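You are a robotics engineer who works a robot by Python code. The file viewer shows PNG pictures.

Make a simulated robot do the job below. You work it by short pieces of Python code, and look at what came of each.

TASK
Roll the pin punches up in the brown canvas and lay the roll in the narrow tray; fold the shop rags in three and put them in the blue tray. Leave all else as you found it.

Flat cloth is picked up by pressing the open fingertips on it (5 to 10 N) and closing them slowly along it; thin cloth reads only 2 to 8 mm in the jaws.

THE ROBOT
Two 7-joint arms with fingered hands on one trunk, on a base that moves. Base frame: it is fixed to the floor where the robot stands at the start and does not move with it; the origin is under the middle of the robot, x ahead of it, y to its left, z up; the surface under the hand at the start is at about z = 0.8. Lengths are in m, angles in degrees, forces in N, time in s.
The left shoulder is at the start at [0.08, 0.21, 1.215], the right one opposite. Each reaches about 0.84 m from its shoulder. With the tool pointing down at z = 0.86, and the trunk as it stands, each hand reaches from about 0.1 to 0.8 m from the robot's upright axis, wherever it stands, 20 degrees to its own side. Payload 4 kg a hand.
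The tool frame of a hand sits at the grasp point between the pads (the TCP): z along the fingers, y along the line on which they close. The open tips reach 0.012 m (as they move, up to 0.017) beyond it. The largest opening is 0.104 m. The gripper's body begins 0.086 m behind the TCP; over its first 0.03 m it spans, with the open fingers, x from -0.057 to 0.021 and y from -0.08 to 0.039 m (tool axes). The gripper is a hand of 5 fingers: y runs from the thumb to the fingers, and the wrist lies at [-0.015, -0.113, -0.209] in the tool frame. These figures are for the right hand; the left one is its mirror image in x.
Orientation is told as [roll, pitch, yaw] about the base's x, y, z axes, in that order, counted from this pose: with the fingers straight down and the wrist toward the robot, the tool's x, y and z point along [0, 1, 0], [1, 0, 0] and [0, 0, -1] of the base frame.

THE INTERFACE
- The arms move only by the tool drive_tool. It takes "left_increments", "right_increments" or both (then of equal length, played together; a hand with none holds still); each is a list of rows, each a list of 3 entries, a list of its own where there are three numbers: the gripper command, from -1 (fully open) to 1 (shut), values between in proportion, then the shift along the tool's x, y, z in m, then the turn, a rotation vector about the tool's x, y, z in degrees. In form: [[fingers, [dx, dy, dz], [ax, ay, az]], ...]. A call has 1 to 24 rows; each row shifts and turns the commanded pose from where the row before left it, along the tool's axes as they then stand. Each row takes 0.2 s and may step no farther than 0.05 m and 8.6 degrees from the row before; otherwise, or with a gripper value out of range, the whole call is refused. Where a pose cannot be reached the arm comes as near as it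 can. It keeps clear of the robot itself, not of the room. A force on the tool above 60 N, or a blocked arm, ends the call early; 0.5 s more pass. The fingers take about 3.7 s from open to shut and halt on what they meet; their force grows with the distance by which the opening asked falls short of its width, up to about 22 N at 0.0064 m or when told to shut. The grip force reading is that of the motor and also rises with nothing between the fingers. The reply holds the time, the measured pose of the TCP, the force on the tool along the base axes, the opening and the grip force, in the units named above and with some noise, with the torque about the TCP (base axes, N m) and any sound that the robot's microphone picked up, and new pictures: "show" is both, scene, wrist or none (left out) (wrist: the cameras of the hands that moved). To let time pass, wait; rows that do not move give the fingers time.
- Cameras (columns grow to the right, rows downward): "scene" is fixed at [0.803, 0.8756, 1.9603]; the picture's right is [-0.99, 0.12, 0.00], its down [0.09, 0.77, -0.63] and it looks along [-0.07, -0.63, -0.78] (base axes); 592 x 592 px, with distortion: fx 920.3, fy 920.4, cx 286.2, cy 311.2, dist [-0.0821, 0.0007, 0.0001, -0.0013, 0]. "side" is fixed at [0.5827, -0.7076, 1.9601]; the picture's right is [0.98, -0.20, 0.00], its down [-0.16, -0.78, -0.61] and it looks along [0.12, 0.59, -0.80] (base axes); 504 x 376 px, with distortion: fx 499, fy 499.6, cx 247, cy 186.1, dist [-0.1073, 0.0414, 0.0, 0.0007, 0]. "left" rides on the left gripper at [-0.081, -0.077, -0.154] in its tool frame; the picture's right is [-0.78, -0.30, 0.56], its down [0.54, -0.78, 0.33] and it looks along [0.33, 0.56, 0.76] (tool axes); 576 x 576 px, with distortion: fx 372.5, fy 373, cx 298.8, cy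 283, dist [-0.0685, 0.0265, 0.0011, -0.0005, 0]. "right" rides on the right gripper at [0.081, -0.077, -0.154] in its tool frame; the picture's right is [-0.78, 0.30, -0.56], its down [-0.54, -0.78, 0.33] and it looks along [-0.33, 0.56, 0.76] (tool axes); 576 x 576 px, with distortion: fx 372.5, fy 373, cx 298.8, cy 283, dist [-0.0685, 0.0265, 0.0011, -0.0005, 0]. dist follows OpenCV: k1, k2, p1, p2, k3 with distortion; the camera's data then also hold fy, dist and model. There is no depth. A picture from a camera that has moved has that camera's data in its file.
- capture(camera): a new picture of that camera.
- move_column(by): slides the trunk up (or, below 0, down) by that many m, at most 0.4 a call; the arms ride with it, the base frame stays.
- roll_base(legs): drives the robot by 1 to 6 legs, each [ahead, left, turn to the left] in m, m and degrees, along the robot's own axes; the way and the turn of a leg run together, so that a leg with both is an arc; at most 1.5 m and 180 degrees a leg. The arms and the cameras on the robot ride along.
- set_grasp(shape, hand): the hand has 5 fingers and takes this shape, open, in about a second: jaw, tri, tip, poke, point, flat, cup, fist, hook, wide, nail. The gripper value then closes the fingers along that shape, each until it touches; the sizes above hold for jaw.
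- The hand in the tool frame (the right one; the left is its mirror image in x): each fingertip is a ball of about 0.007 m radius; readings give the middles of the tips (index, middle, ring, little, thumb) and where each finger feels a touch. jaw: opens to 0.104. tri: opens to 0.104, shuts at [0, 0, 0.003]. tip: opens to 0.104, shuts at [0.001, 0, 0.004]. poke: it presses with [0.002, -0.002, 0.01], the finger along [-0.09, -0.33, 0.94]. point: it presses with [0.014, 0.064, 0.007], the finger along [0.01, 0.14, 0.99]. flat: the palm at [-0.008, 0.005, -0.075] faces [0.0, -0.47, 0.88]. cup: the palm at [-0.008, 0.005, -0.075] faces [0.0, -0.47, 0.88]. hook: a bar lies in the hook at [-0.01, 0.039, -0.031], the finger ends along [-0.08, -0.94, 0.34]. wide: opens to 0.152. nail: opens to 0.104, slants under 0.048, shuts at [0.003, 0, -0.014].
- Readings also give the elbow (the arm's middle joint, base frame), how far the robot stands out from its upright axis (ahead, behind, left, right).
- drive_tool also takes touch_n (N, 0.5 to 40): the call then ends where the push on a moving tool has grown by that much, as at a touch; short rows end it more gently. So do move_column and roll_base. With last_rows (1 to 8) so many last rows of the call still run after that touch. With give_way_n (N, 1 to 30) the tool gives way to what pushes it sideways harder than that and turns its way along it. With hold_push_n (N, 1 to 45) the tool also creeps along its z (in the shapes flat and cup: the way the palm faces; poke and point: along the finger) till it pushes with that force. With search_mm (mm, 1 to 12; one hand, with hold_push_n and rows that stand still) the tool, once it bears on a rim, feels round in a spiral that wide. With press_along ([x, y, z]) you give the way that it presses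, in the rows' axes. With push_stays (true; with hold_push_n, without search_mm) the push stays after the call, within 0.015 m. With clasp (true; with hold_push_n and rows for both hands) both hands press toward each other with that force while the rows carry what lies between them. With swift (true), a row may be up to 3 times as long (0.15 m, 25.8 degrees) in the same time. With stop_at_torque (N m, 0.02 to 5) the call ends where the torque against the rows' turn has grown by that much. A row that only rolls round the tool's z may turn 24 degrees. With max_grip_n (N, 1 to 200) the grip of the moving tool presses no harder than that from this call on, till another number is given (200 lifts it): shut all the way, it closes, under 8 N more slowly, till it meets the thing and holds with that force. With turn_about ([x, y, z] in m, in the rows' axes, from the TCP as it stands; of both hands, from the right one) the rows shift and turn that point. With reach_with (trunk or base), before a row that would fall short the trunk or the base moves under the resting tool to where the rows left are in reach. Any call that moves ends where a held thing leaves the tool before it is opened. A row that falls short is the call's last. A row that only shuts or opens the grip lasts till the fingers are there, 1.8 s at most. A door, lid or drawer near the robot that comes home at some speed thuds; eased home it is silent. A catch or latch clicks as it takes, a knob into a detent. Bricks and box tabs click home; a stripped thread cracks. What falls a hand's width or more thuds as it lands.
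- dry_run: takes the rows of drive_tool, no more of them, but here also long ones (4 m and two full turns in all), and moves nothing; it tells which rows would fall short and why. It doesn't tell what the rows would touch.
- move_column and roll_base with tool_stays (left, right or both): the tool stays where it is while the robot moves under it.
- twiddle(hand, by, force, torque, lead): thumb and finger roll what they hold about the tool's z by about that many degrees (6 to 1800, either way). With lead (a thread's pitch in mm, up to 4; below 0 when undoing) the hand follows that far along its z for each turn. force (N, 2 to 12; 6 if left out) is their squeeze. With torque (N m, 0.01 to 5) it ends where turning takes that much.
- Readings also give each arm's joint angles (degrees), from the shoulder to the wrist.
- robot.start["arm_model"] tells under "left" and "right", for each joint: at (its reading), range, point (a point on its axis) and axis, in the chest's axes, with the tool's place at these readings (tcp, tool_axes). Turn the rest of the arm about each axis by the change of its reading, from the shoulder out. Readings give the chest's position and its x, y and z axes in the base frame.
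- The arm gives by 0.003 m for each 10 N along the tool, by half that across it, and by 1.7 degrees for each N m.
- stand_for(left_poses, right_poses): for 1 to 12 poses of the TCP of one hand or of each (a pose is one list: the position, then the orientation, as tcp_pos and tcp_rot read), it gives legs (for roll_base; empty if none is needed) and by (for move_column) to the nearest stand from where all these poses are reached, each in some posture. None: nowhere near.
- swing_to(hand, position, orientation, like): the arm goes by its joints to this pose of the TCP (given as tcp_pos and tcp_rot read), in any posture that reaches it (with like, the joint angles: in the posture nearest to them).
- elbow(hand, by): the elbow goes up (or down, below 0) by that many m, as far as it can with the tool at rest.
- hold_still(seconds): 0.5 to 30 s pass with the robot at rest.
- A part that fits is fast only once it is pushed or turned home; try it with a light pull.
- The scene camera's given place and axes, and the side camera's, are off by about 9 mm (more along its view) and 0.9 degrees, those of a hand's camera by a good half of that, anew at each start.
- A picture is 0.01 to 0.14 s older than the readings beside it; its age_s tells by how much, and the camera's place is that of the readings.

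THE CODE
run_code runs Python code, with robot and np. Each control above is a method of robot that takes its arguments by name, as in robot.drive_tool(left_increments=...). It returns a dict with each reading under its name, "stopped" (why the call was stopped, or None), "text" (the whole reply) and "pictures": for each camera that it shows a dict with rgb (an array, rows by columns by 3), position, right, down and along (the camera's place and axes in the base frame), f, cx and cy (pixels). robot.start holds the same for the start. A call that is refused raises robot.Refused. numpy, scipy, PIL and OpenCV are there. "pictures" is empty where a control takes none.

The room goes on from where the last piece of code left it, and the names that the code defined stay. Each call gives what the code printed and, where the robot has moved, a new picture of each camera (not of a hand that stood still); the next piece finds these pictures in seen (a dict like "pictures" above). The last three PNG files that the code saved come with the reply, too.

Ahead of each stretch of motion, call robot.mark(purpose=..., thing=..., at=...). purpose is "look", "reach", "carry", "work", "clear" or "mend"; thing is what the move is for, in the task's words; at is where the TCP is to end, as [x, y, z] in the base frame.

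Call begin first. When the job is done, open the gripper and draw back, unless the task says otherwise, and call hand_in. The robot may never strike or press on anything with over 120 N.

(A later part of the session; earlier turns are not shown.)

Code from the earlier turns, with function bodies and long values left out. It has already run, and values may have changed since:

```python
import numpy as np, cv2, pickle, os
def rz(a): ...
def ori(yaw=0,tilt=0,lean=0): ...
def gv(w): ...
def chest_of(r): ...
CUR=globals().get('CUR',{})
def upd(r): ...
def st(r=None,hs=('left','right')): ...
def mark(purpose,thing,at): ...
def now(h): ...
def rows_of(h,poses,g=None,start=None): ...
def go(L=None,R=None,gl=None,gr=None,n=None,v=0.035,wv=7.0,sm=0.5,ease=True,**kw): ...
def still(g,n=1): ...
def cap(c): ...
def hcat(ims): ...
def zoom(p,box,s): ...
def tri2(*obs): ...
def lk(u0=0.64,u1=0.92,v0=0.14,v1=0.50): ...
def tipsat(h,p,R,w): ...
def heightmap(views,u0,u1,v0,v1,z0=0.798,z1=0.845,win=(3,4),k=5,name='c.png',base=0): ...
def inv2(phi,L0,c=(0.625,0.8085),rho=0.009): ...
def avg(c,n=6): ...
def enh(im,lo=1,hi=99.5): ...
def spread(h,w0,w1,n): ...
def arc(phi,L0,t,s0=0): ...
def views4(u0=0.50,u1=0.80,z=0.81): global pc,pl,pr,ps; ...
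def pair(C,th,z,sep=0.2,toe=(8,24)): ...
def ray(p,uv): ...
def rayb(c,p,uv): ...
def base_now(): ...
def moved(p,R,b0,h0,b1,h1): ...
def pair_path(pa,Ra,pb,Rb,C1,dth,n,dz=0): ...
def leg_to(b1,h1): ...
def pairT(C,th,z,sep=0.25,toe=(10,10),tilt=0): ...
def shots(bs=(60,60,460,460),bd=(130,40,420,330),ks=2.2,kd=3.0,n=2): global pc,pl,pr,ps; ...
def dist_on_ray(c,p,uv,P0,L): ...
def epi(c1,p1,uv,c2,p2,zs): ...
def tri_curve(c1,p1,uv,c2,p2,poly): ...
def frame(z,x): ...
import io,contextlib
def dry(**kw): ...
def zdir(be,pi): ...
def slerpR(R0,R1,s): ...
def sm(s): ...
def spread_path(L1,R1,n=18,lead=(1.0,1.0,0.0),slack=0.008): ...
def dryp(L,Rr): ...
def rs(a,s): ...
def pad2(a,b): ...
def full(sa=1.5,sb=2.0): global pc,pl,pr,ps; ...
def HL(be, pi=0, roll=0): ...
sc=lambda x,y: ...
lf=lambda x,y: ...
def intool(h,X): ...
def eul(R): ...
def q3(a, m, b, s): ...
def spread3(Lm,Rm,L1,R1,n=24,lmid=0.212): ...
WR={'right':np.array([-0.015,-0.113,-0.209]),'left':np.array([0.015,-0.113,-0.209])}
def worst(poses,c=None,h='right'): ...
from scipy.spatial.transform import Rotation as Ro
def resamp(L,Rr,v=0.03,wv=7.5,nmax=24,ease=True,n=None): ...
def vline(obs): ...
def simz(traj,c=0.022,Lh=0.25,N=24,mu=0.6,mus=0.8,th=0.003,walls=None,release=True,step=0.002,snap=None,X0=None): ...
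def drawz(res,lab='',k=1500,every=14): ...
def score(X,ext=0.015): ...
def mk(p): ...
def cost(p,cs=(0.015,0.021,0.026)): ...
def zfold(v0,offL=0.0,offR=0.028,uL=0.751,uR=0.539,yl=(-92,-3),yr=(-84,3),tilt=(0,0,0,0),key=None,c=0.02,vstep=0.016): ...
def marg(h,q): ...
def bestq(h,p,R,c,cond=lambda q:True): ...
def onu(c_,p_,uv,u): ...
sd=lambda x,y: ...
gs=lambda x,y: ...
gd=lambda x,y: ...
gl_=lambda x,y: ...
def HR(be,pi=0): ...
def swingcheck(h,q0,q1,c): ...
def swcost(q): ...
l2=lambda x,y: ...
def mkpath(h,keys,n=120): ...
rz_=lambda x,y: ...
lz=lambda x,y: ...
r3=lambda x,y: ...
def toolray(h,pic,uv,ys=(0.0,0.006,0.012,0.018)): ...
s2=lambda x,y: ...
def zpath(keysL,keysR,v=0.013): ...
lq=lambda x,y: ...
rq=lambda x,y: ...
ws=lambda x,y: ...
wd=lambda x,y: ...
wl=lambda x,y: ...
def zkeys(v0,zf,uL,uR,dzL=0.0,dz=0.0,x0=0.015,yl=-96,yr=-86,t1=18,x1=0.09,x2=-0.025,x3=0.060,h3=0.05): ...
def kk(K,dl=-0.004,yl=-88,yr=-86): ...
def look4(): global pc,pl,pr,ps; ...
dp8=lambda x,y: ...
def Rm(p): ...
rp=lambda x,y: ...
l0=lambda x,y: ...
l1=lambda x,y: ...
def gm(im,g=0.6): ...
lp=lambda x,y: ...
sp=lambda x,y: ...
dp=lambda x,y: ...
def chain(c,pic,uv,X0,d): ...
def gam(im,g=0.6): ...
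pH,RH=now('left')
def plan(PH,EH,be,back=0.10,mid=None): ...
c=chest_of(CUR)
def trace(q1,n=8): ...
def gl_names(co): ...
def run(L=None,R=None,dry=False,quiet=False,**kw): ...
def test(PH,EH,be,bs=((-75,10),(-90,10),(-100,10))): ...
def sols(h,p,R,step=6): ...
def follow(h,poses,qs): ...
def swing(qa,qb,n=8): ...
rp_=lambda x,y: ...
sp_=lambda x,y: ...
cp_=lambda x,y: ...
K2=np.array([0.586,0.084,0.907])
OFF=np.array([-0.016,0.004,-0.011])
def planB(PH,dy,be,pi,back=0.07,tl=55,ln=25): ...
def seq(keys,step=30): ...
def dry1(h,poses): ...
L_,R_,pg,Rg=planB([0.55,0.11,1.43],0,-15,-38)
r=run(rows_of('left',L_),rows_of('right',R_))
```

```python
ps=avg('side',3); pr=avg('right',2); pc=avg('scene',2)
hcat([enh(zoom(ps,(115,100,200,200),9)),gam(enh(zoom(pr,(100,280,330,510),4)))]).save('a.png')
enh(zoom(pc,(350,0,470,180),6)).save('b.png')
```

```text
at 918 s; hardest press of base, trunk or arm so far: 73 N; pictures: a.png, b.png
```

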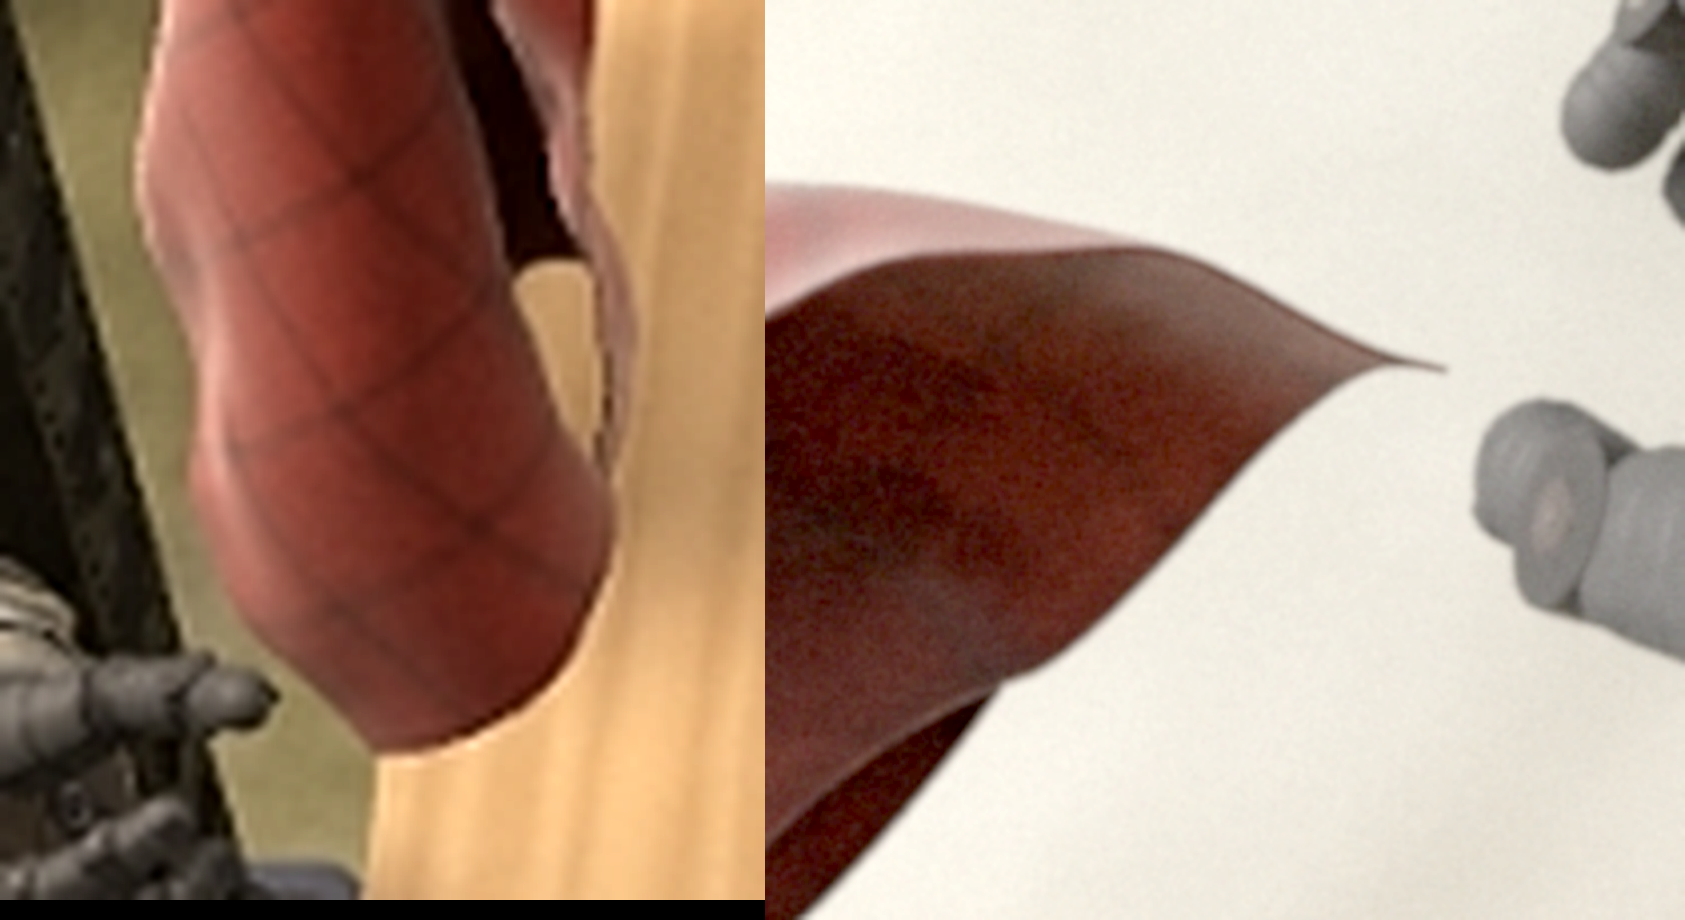

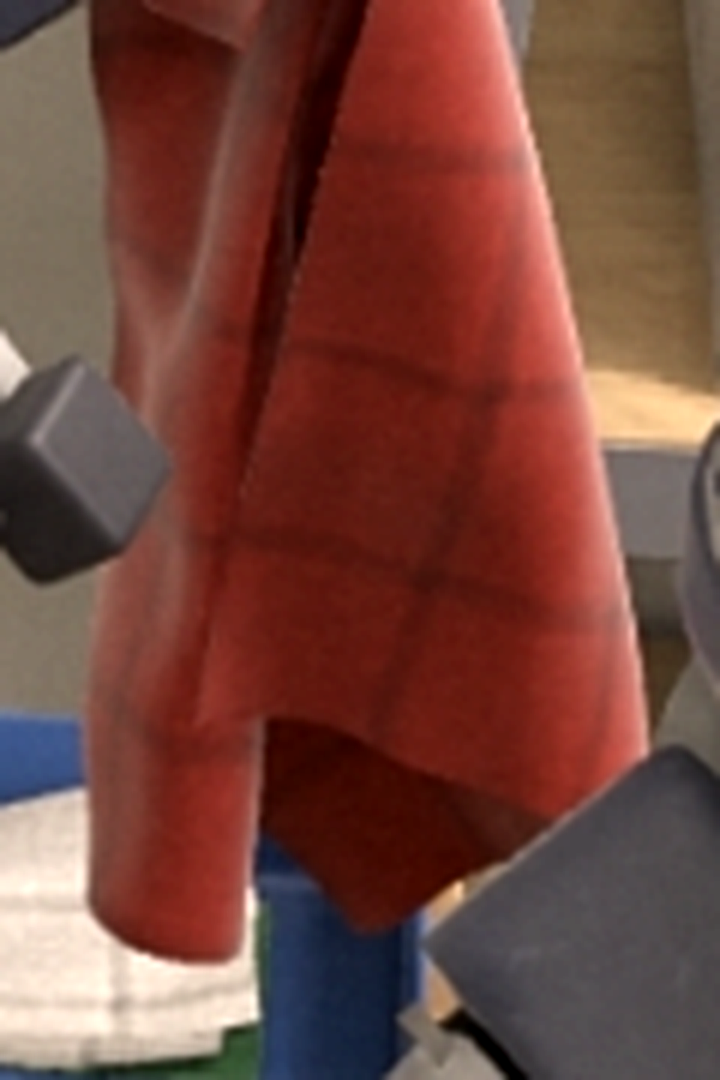

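```python
rp_=lambda x,y:(100+(x-765)/4,280+y/4); sp_=lambda x,y:(115+x/9,100+y/9); cp_=lambda x,y:(350+x/6,y/6)
X,e=tri2(('right',pr,rp_(1447,371)),('side',ps,sp_(378,757)),('scene',pc,cp_(365,938))); print(X.round(4),np.round(e,4),intool('right',X).round(4))
print(tri2(('right',pr,rp_(1447,371)),('side',ps,sp_(378,757))), tri2(('right',pr,rp_(1447,371)),('scene',pc,cp_(365,938))))
K2n=X
near=[rp_(*a) for a in ((1447,371),(1390,357),(1330,330),(1260,290),(1200,258),(1140,246),(1050,250),(900,260),(800,295))]
far=[rp_(*a) for a in ((1447,371),(1385,365),(1330,392),(1250,460),(1170,550),(1090,630),(1020,678))]
for a in ((330,710),(280,665),(235,615),(200,520)):
    try: print('near',tri_curve('side',ps,sp_(*a),'right',pr,near))
    except Exception as ex: print(ex)
for a in ((450,742),(520,712),(575,650),(605,560)):
    try: print('far',tri_curve('side',ps,sp_(*a),'right',pr,far))
    except Exception as ex: print(ex)
```

```text
[0.5242 0.0588 1.1103] [0.0006 0.0018 0.002 ] [-0.0101  0.0042  0.0555]
(array([0.5261, 0.0579, 1.1108]), [0.0003, 0.0003]) (array([0.5228, 0.0597, 1.1107]), [0.0009, 0.0009])
near (0.0, array([0.5149, 0.0658, 1.1192]))
near (0.0, array([0.5045, 0.0694, 1.1324]))
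near (0.0, array([0.4956, 0.0736, 1.1466]))
near (0.0004, array([0.4888, 0.0877, 1.1648]))
far (0.0002, array([0.5464, 0.0483, 1.1281]))
far (0.0002, array([0.5647, 0.0466, 1.1412]))
far (0.0002, array([0.5784, 0.0557, 1.1529]))
far (0.0002, array([0.5853, 0.0757, 1.1616]))
at 918 s; hardest press of base, trunk or arm so far: 73 N; pictures: none, as the robot has not moved
```

```python
K2n=np.array([0.5248,0.0586,1.1105]); Rg=HR(-23,-41); pg=K2n-Rg@np.array([-0.019,0.002,-0.013]); print(pg.round(4), round(bestq('right',pg,Rg,chest_of(CUR))[0]))
wp=[(pg-Rg[:,2]*0.04,Rg),(pg,Rg)]
print(dry(R=wp,v=0.012))
mark('mend','red shop rag',pg)
r=go(R=wp,v=0.012); assert r['stopped'] is None
pr=cap('right'); ps=avg('side',2); pc=cap('scene')
hcat([enh(zoom(ps,(115,110,200,210),9)),gam(enh(zoom(pr,(170,240,400,470),4)))]).save('a.png')
```

```text
[0.5231 0.0615 1.1334] 18
OK
t 920.9 stopped None
  right p [0.5223 0.0614 1.1334] lean,tilt,yaw [ 131.2    0.1 -113.2] F [-3.2  5.7  4. ] w 0.0286 gf 0.0 q [-63.  38. -44.  21.  79.  88.  72.] el [0.18 0.25 1.14]
  > stops so far: 3
at 921 s; hardest press of base, trunk or arm so far: 73 N; pictures: scene, right, side, a.png
```

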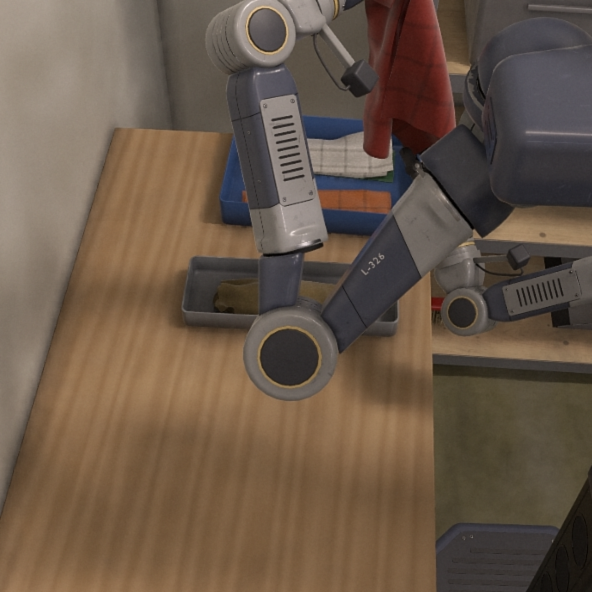

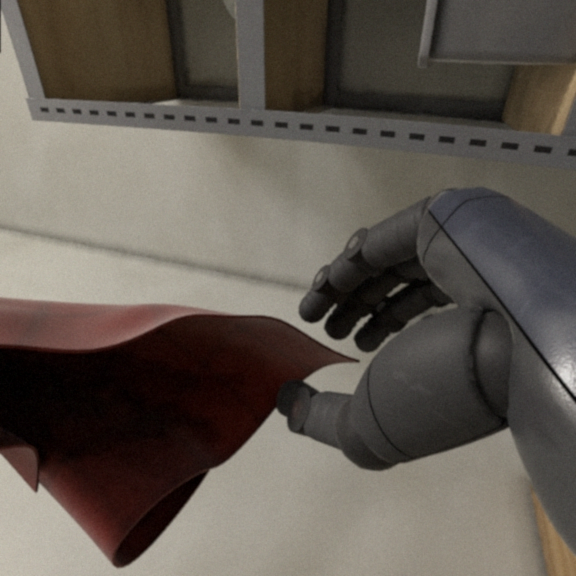

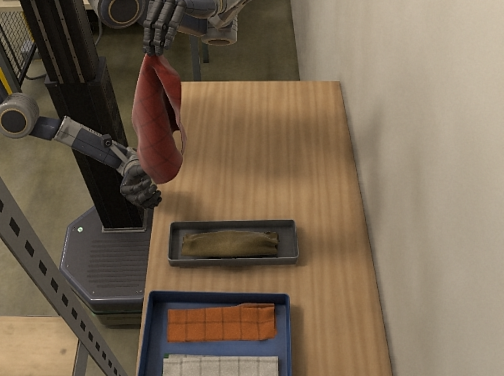

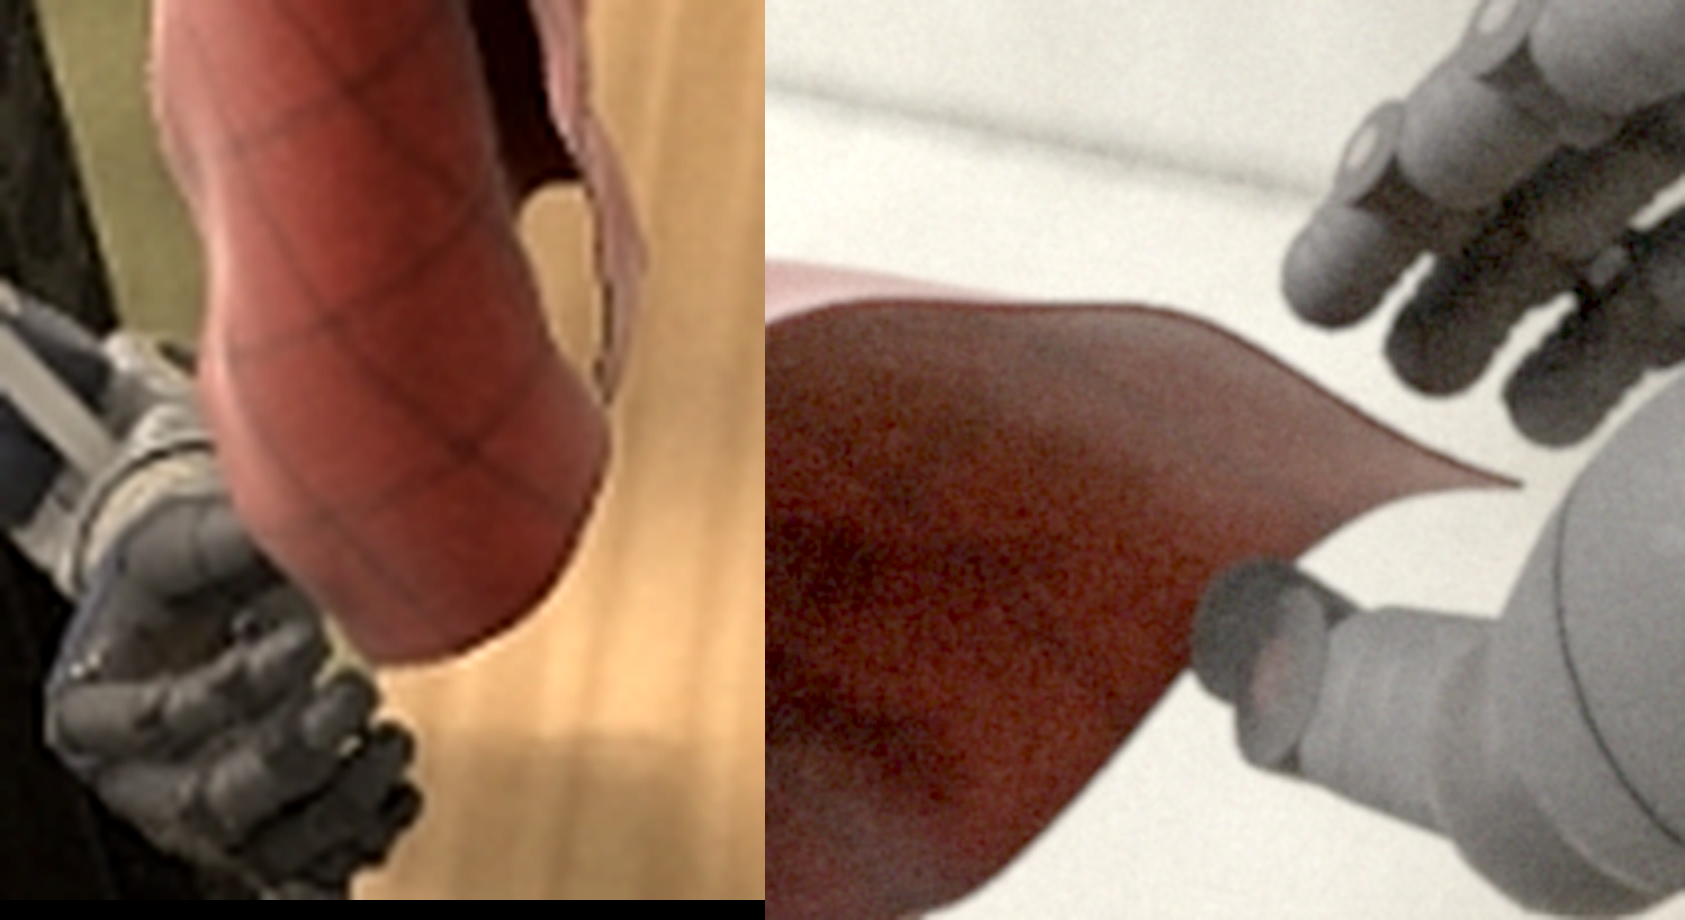

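```python
print(toolray('right',pr,(170+(1522-765)/4,240+485/4)))
r=run(None,still(1,1),max_grip_n=16); assert r['stopped'] is None
if CUR['right_gripper_width']>0.004: upd(robot.hold_still(seconds=0.6)); st()
pr=cap('right'); ps=avg('side',2)
hcat([enh(zoom(ps,(115,110,200,210),9)),gam(enh(zoom(pr,(170,240,400,470),4)))]).save('a.png')
```

```text
[[-0.0146, 0.0, -0.0187], [-0.0225, 0.006, -0.0084], [-0.0304, 0.012, 0.002], [-0.0382, 0.018, 0.0123]]
t 923.0 stopped None
  right p [0.5224 0.0615 1.1335] lean,tilt,yaw [ 131.2    0.1 -113.2] F [-3.2  5.8  4. ] w 0.0 gf 16.2 q [-63.  38. -44.  21.  79.  88.  72.] el [0.18 0.25 1.14]
  > stops so far: 3
at 925 s; hardest press of base, trunk or arm so far: 73 N; pictures: scene, right, side, a.png
```

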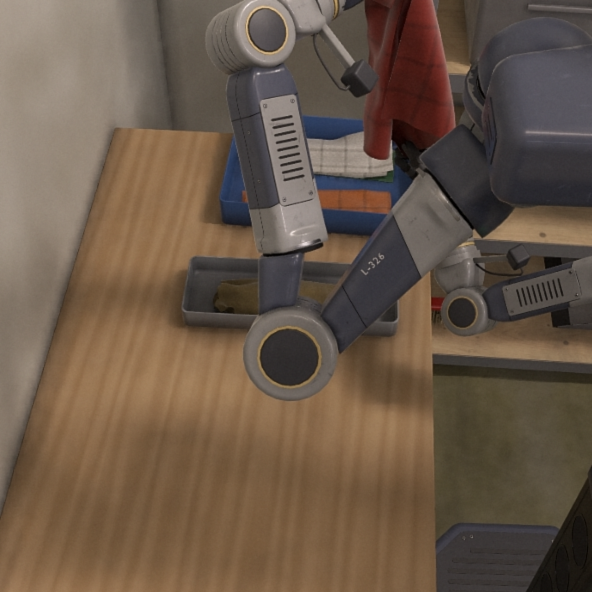

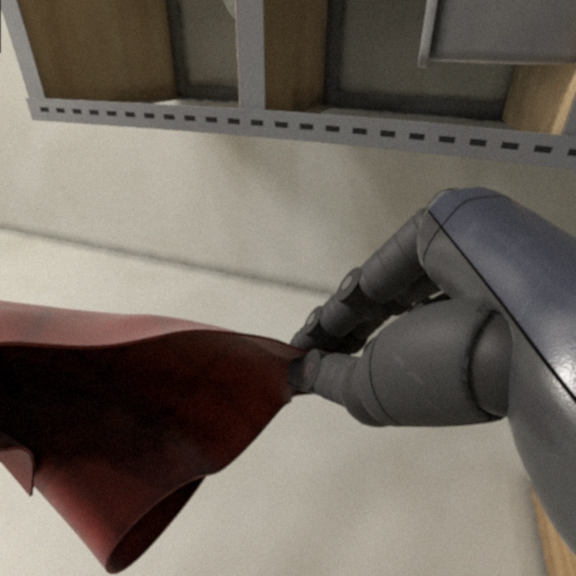

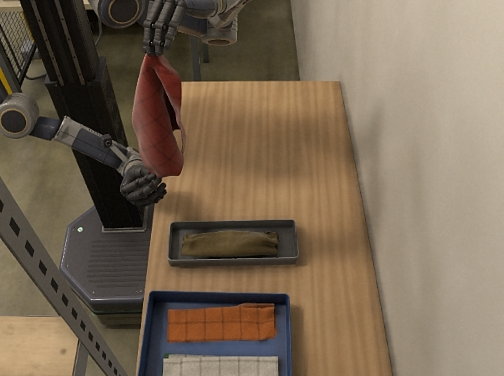

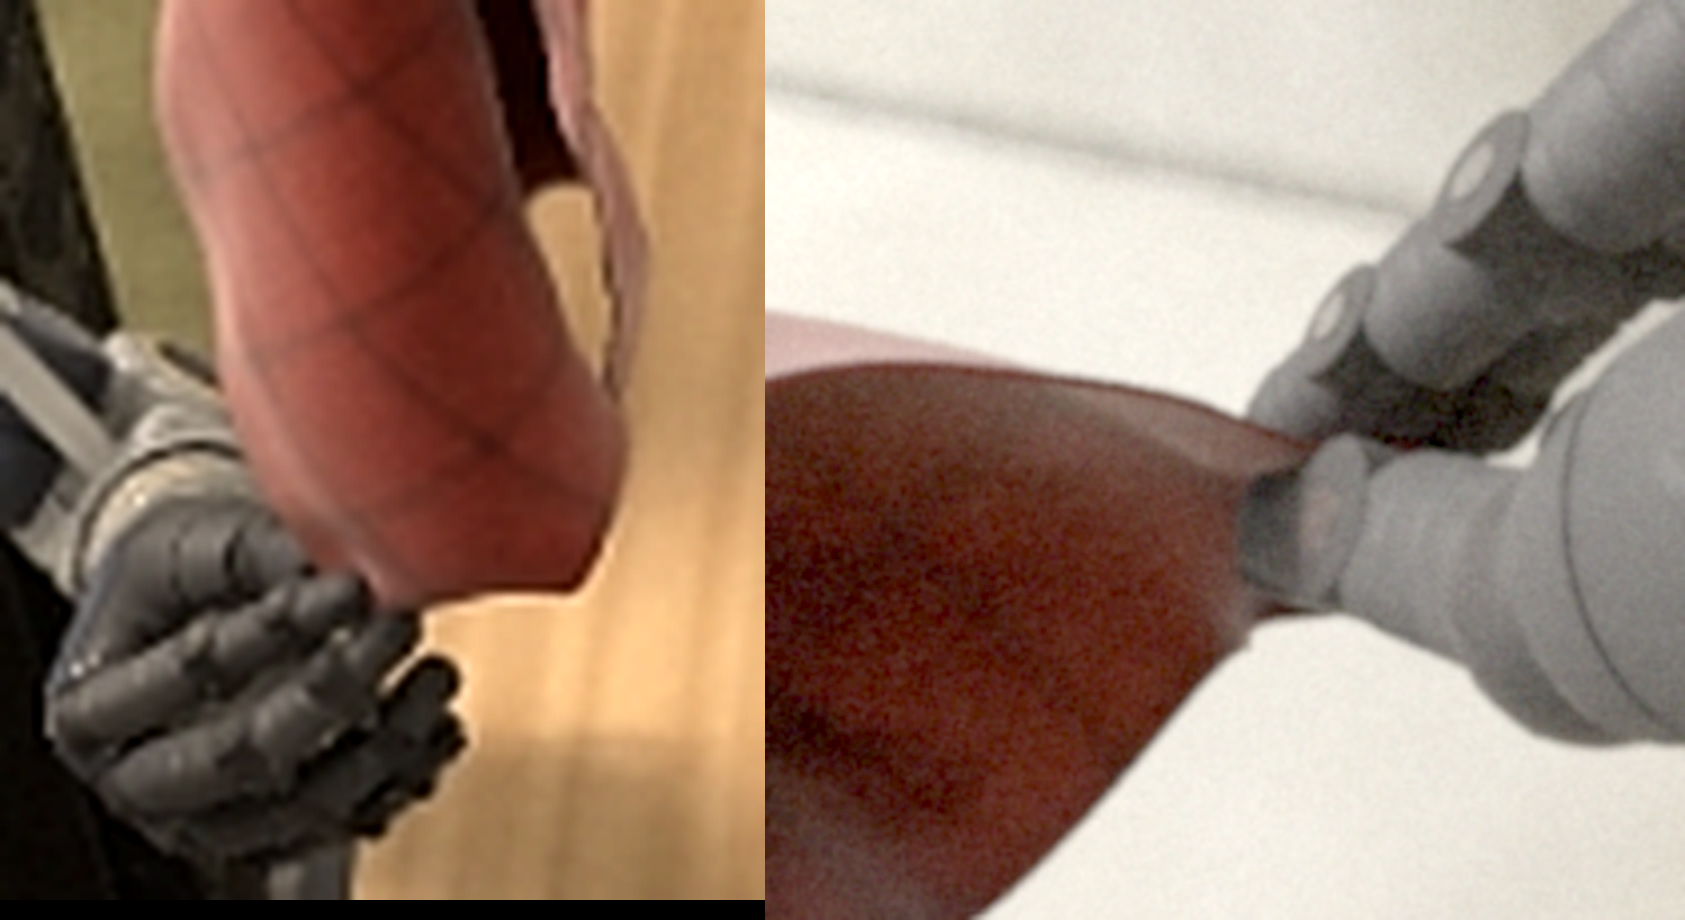

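```python
def pairswap(PR,ER,PL,EL,n=80,dmid=0.275):
    pa,Ra=now('left'); pb,Rb=now('right'); PR=np.array(PR); PL=np.array(PL); Rb1=ori(*ER); Ra1=ori(*EL)
    d0=pa-pb; d1=PL-PR; l0_,l1_=np.linalg.norm(d0),np.linalg.norm(d1)
    ax=np.cross(d0,d1); ang=np.arctan2(np.linalg.norm(ax),d0@d1); ax/=np.linalg.norm(ax); L=[];Rr=[]
    for i in range(1,n+1):
        s=i/n; b=pb+(PR-pb)*s; d=Ro.from_rotvec(ax*ang*s).apply(d0)/l0_*q3(l0_,dmid,l1_,s)
        L.append((b+d,slerpR(Ra,Ra1,s))); Rr.append((b,slerpR(Rb,Rb1,s)))
    return L,Rr
PR=[0.52,0.01,1.265]; ER=(-60,25,-10)
for PL,EL in (([0.73,0.05,1.12],(-120,35,-20)),([0.73,0.05,1.12],(-100,20,-45)),([0.74,0.06,1.15],(-135,45,0))):
    Lq,Rq=pairswap(PR,ER,PL,EL); L_,R_=resamp(Lq,Rq,v=0.028,wv=7)
    print(PL,EL,dryp(L_,R_)[:300])
    keys=[now('left'),Lq[26],Lq[53],Lq[-1],([0.64,0.10,1.03],HL(-135,10)),([0.56,0.04,1.02],HL(-135,10)),([0.68,0.05,1.10],ori(-110,0,-45)),([0.76,0.06,1.18],ori(-90,0,-5)),([0.76,0.0,1.05],ori(-88,17,-5)),([0.76,0.09,0.94],ori(-88,0,-5)),([0.76,0.0,0.905],ori(-88,5,-5))]
    S=seq(keys); 
    with contextlib.redirect_stdout(io.StringIO()): r=run(rows_of('left',S),rows_of('right',[Rq[26],Rq[53]]+[Rq[-1]]*(len(S)-2)),dry=True)
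    print('   ',len(S),[x[:250] for x in r['text'].split('\n') if 'fingertips' not in x])
for i in range(0,80,10): print(Lq[i][0].round(2),Rq[i][0].round(2),((Rq[i][1][:,0]+Rq[i][1][:,2])/2**.5).round(2),'cams',np.linalg.norm(Lq[i][0]+Lq[i][1]@[-0.081,-0.077,-0.154]-Rq[i][0]-Rq[i][1]@[0.081,-0.077,-0.154]).round(2))
```

```text
rows 21 load 0.97
[0.73, 0.05, 1.12] (-120, 35, -20) OK
    15 ['every row is in reach']
rows 21 load 0.97
[0.73, 0.05, 1.12] (-100, 20, -45) OK
    15 ['every row is in reach']
rows 21 load 0.96
[0.74, 0.06, 1.15] (-135, 45, 0) OK
    16 ['every row is in reach']
[0.56 0.11 1.43] [0.52 0.06 1.14] [ 0.09 -0.02  1.  ] cams 0.4
[0.62 0.12 1.42] [0.52 0.05 1.15] [0.37 0.02 0.93] cams 0.41
[0.68 0.13 1.4 ] [0.52 0.05 1.17] [0.62 0.04 0.78] cams 0.41
[0.72 0.13 1.36] [0.52 0.04 1.18] [0.82 0.06 0.56] cams 0.41
[0.75 0.12 1.32] [0.52 0.04 1.2 ] [0.95 0.07 0.3 ] cams 0.4
[0.77 0.11 1.27] [0.52 0.03 1.22] [1.   0.06 0.01] cams 0.38
[0.77 0.1  1.23] [0.52 0.02 1.23] [ 0.96  0.05 -0.28] cams 0.36
[0.76 0.08 1.18] [0.52 0.02 1.25] [ 0.84  0.02 -0.54] cams 0.33
at 925 s; hardest press of base, trunk or arm so far: 73 N; pictures: scene, side
```

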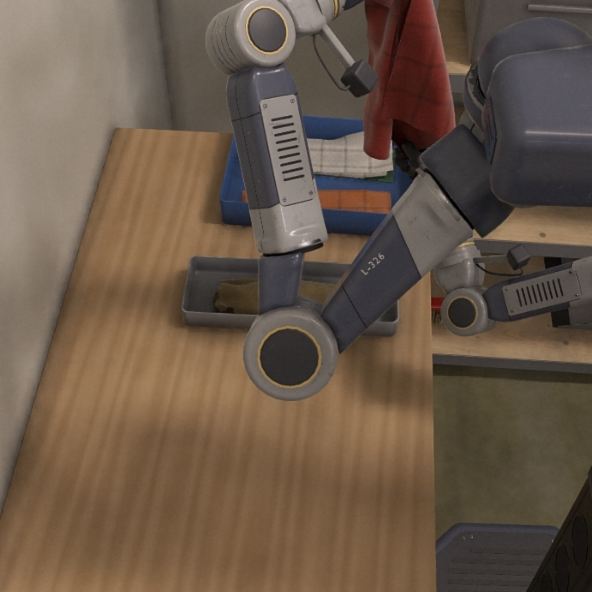

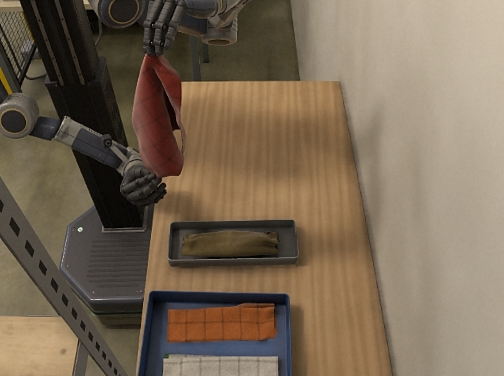

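```python
Lq,Rq=pairswap(PR,ER,[0.705,0.06,1.085],(-100,20,-45)); L_,R_=resamp(Lq,Rq,v=0.028,wv=7)
print(dryp(L_,R_), max((p+R@WR['left'])[0] for p,R in Lq).round(3), worst(R_).min().round(2))
assert dryp(L_,R_)=='OK'
mark('mend','red shop rag',PR)
r=run(rows_of('left',L_),rows_of('right',R_)); assert r['stopped'] is None
full()
```

```text
rows 21 load 0.98
OK 0.944 0.04
t 929.9 stopped None
  left p [0.7042 0.0592 1.0857] lean,tilt,yaw [ -44.9   20.  -100.2] F [ 2.9  0.5 -3.9] w 0.0 gf 17.5 q [-81. -54. 106.  56. 122. -90. -54.] el [0.68 0.4  1.21]
  right p [0.5199 0.01   1.2653] lean,tilt,yaw [ -9.8  24.9 -60.1] F [-2.2 -0.6  0.4] w 0.0 gf 15.8 q [ -53.   56.  -27.   79.  154.   91. -144.] el [0.21 0.19 1.21]
  > stops so far: 3
at 931 s; hardest press of base, trunk or arm so far: 73 N; pictures: scene, right, left, side, a.png, b.png
```

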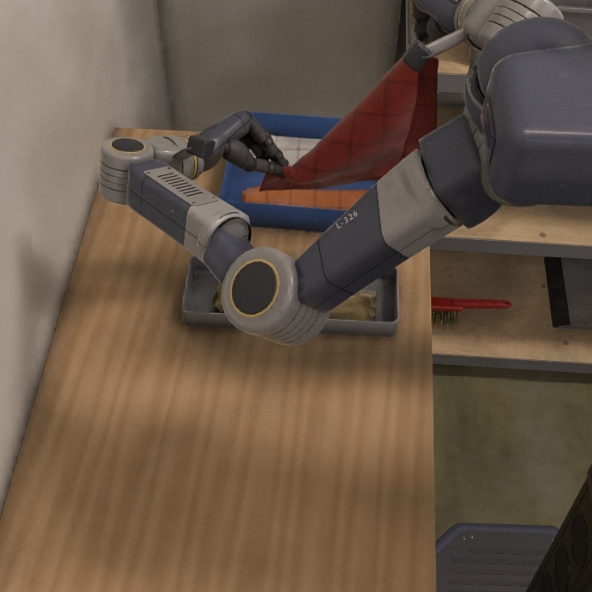

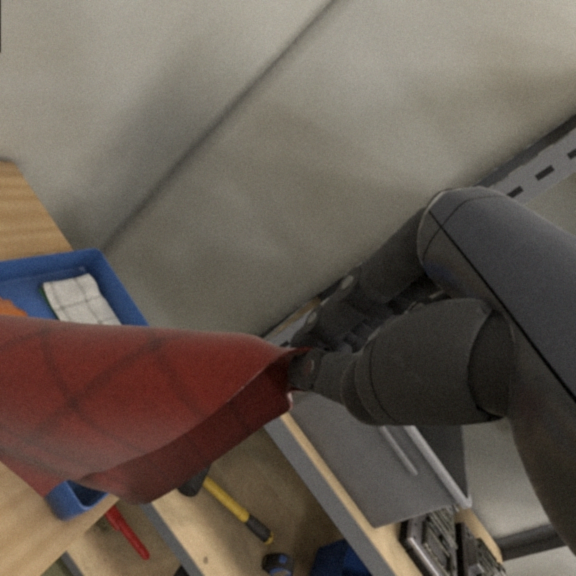

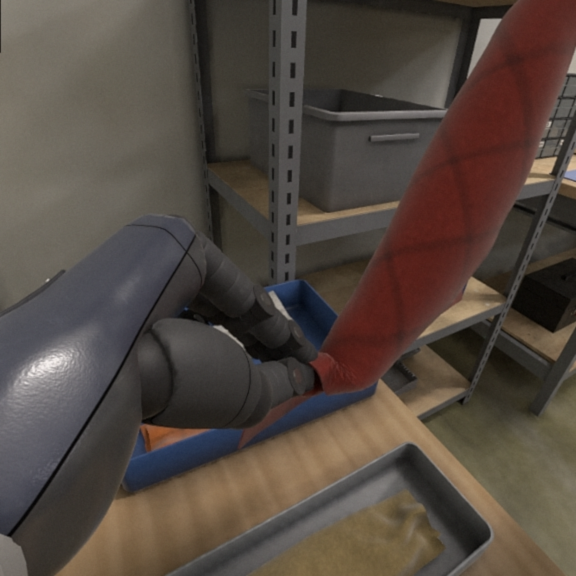

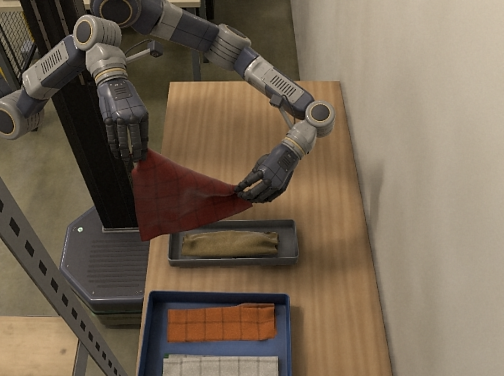

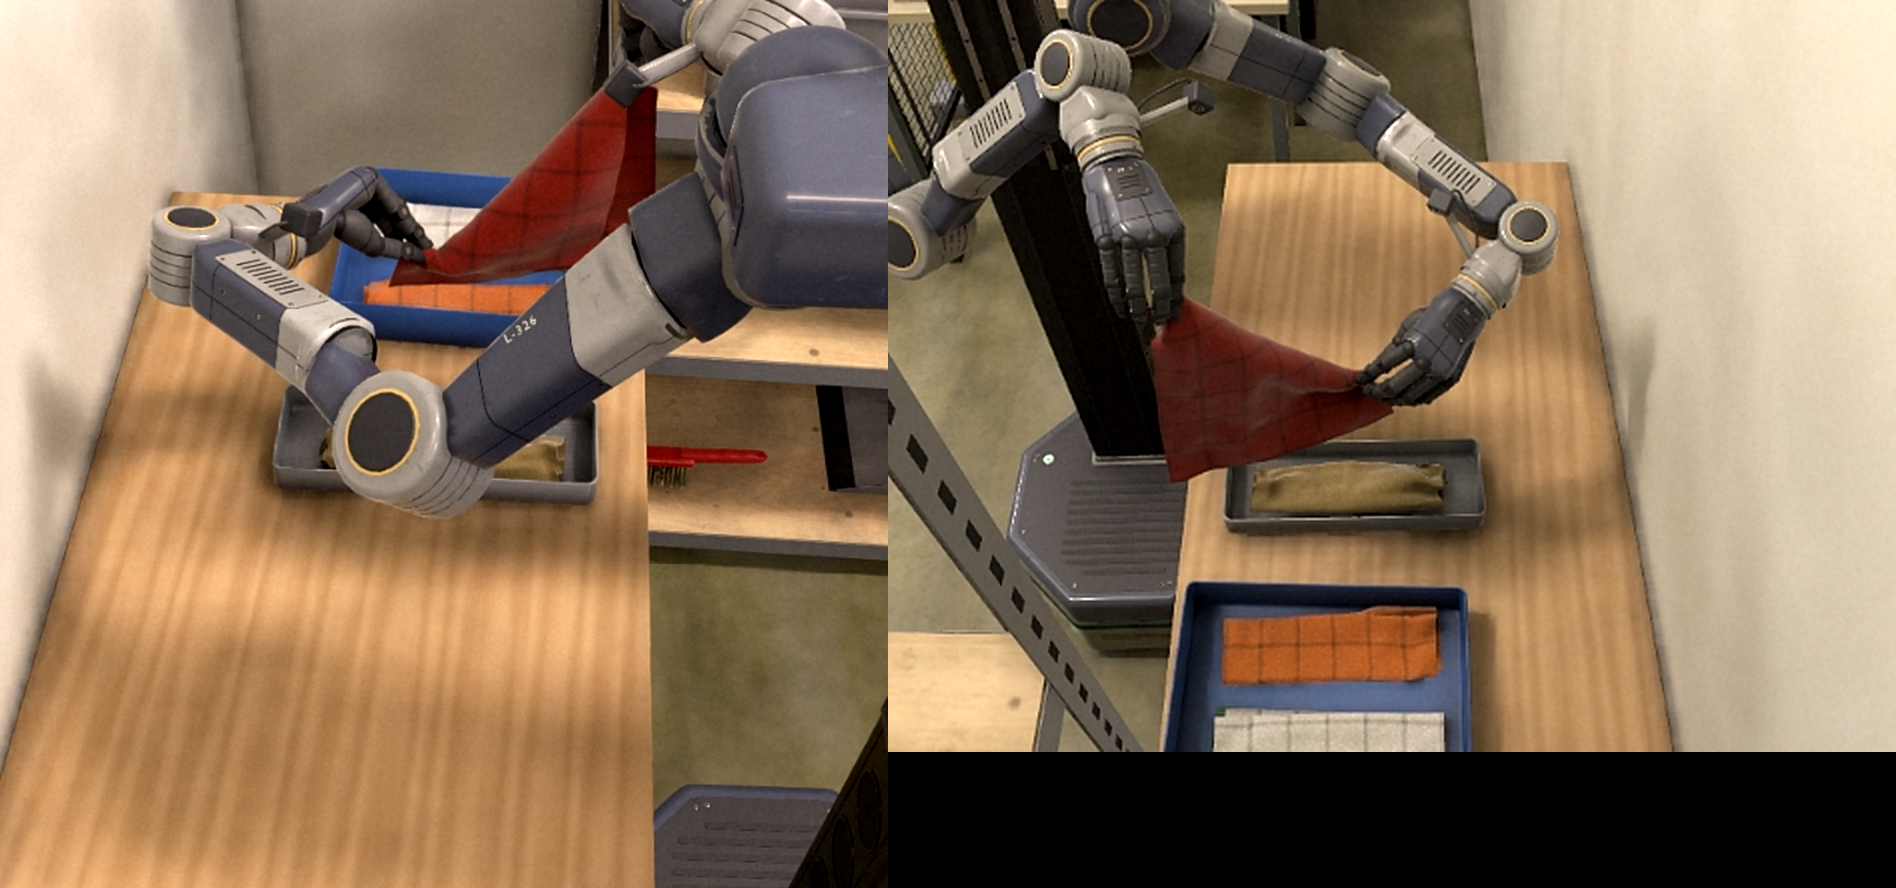

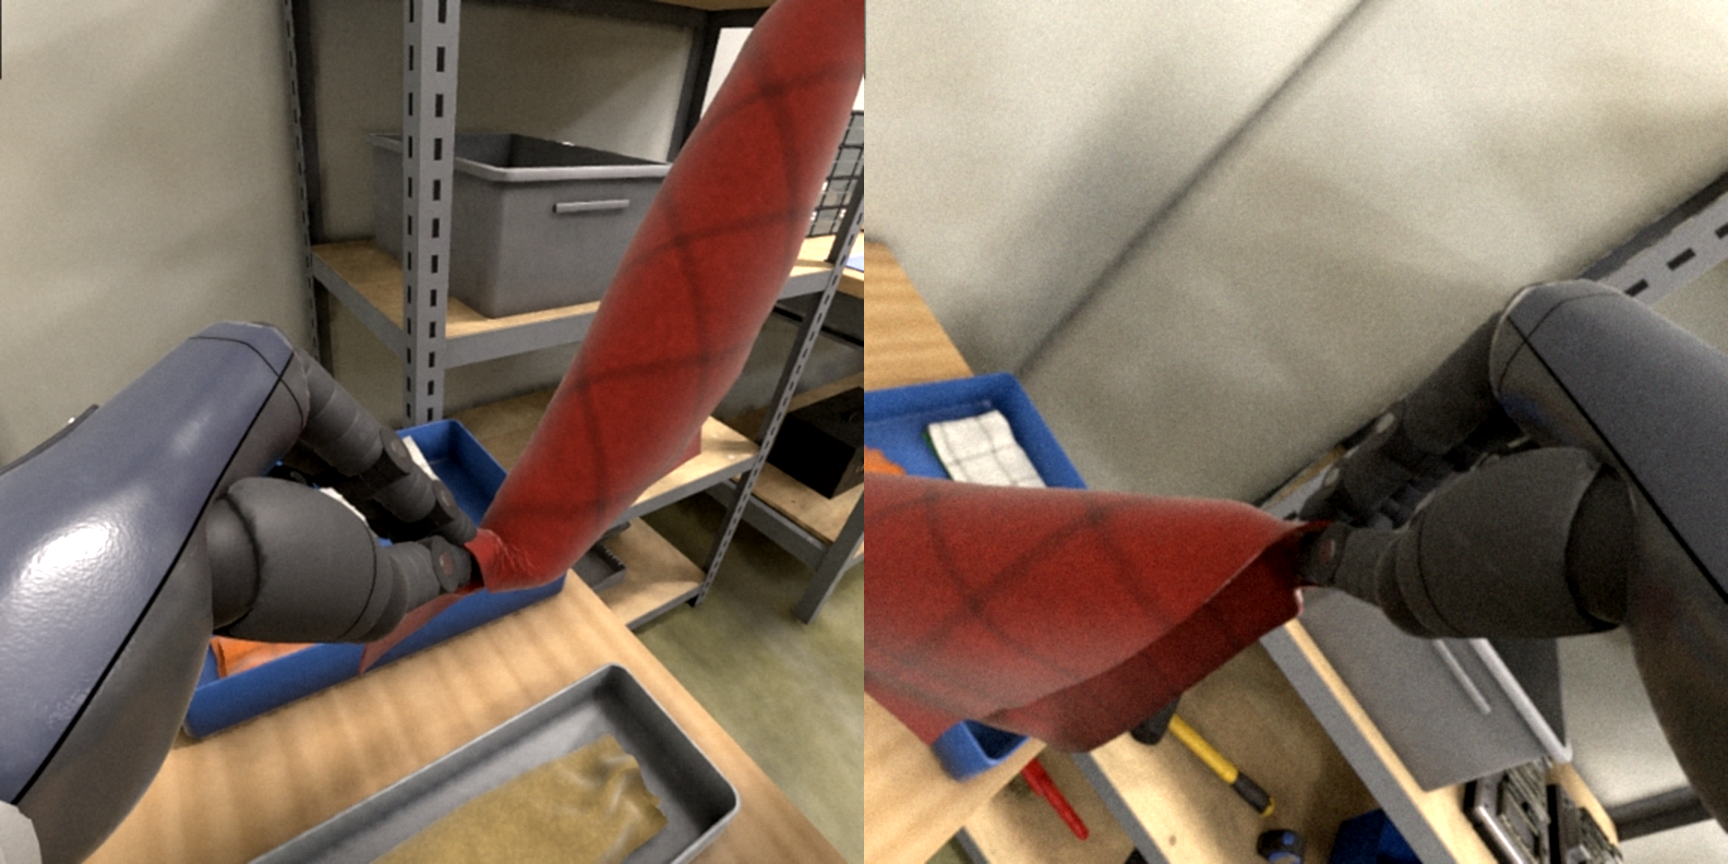

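```python
mark('mend','red shop rag',now('left')[0])
r=run(still(gv(0.029),1),None); assert r['stopped'] is None
upd(robot.hold_still(seconds=1.5)); full()
```

```text
t 932.5 stopped None
  left p [0.7042 0.0592 1.0857] lean,tilt,yaw [ -44.9   20.  -100.1] F [ 2.8  0.4 -3.7] w 0.0294 gf 0.1 q [-81. -54. 106.  56. 122. -90. -54.] el [0.68 0.4  1.21]
  > stops so far: 3
at 936 s; hardest press of base, trunk or arm so far: 73 N; pictures: scene, left, side, a.png, b.png
```

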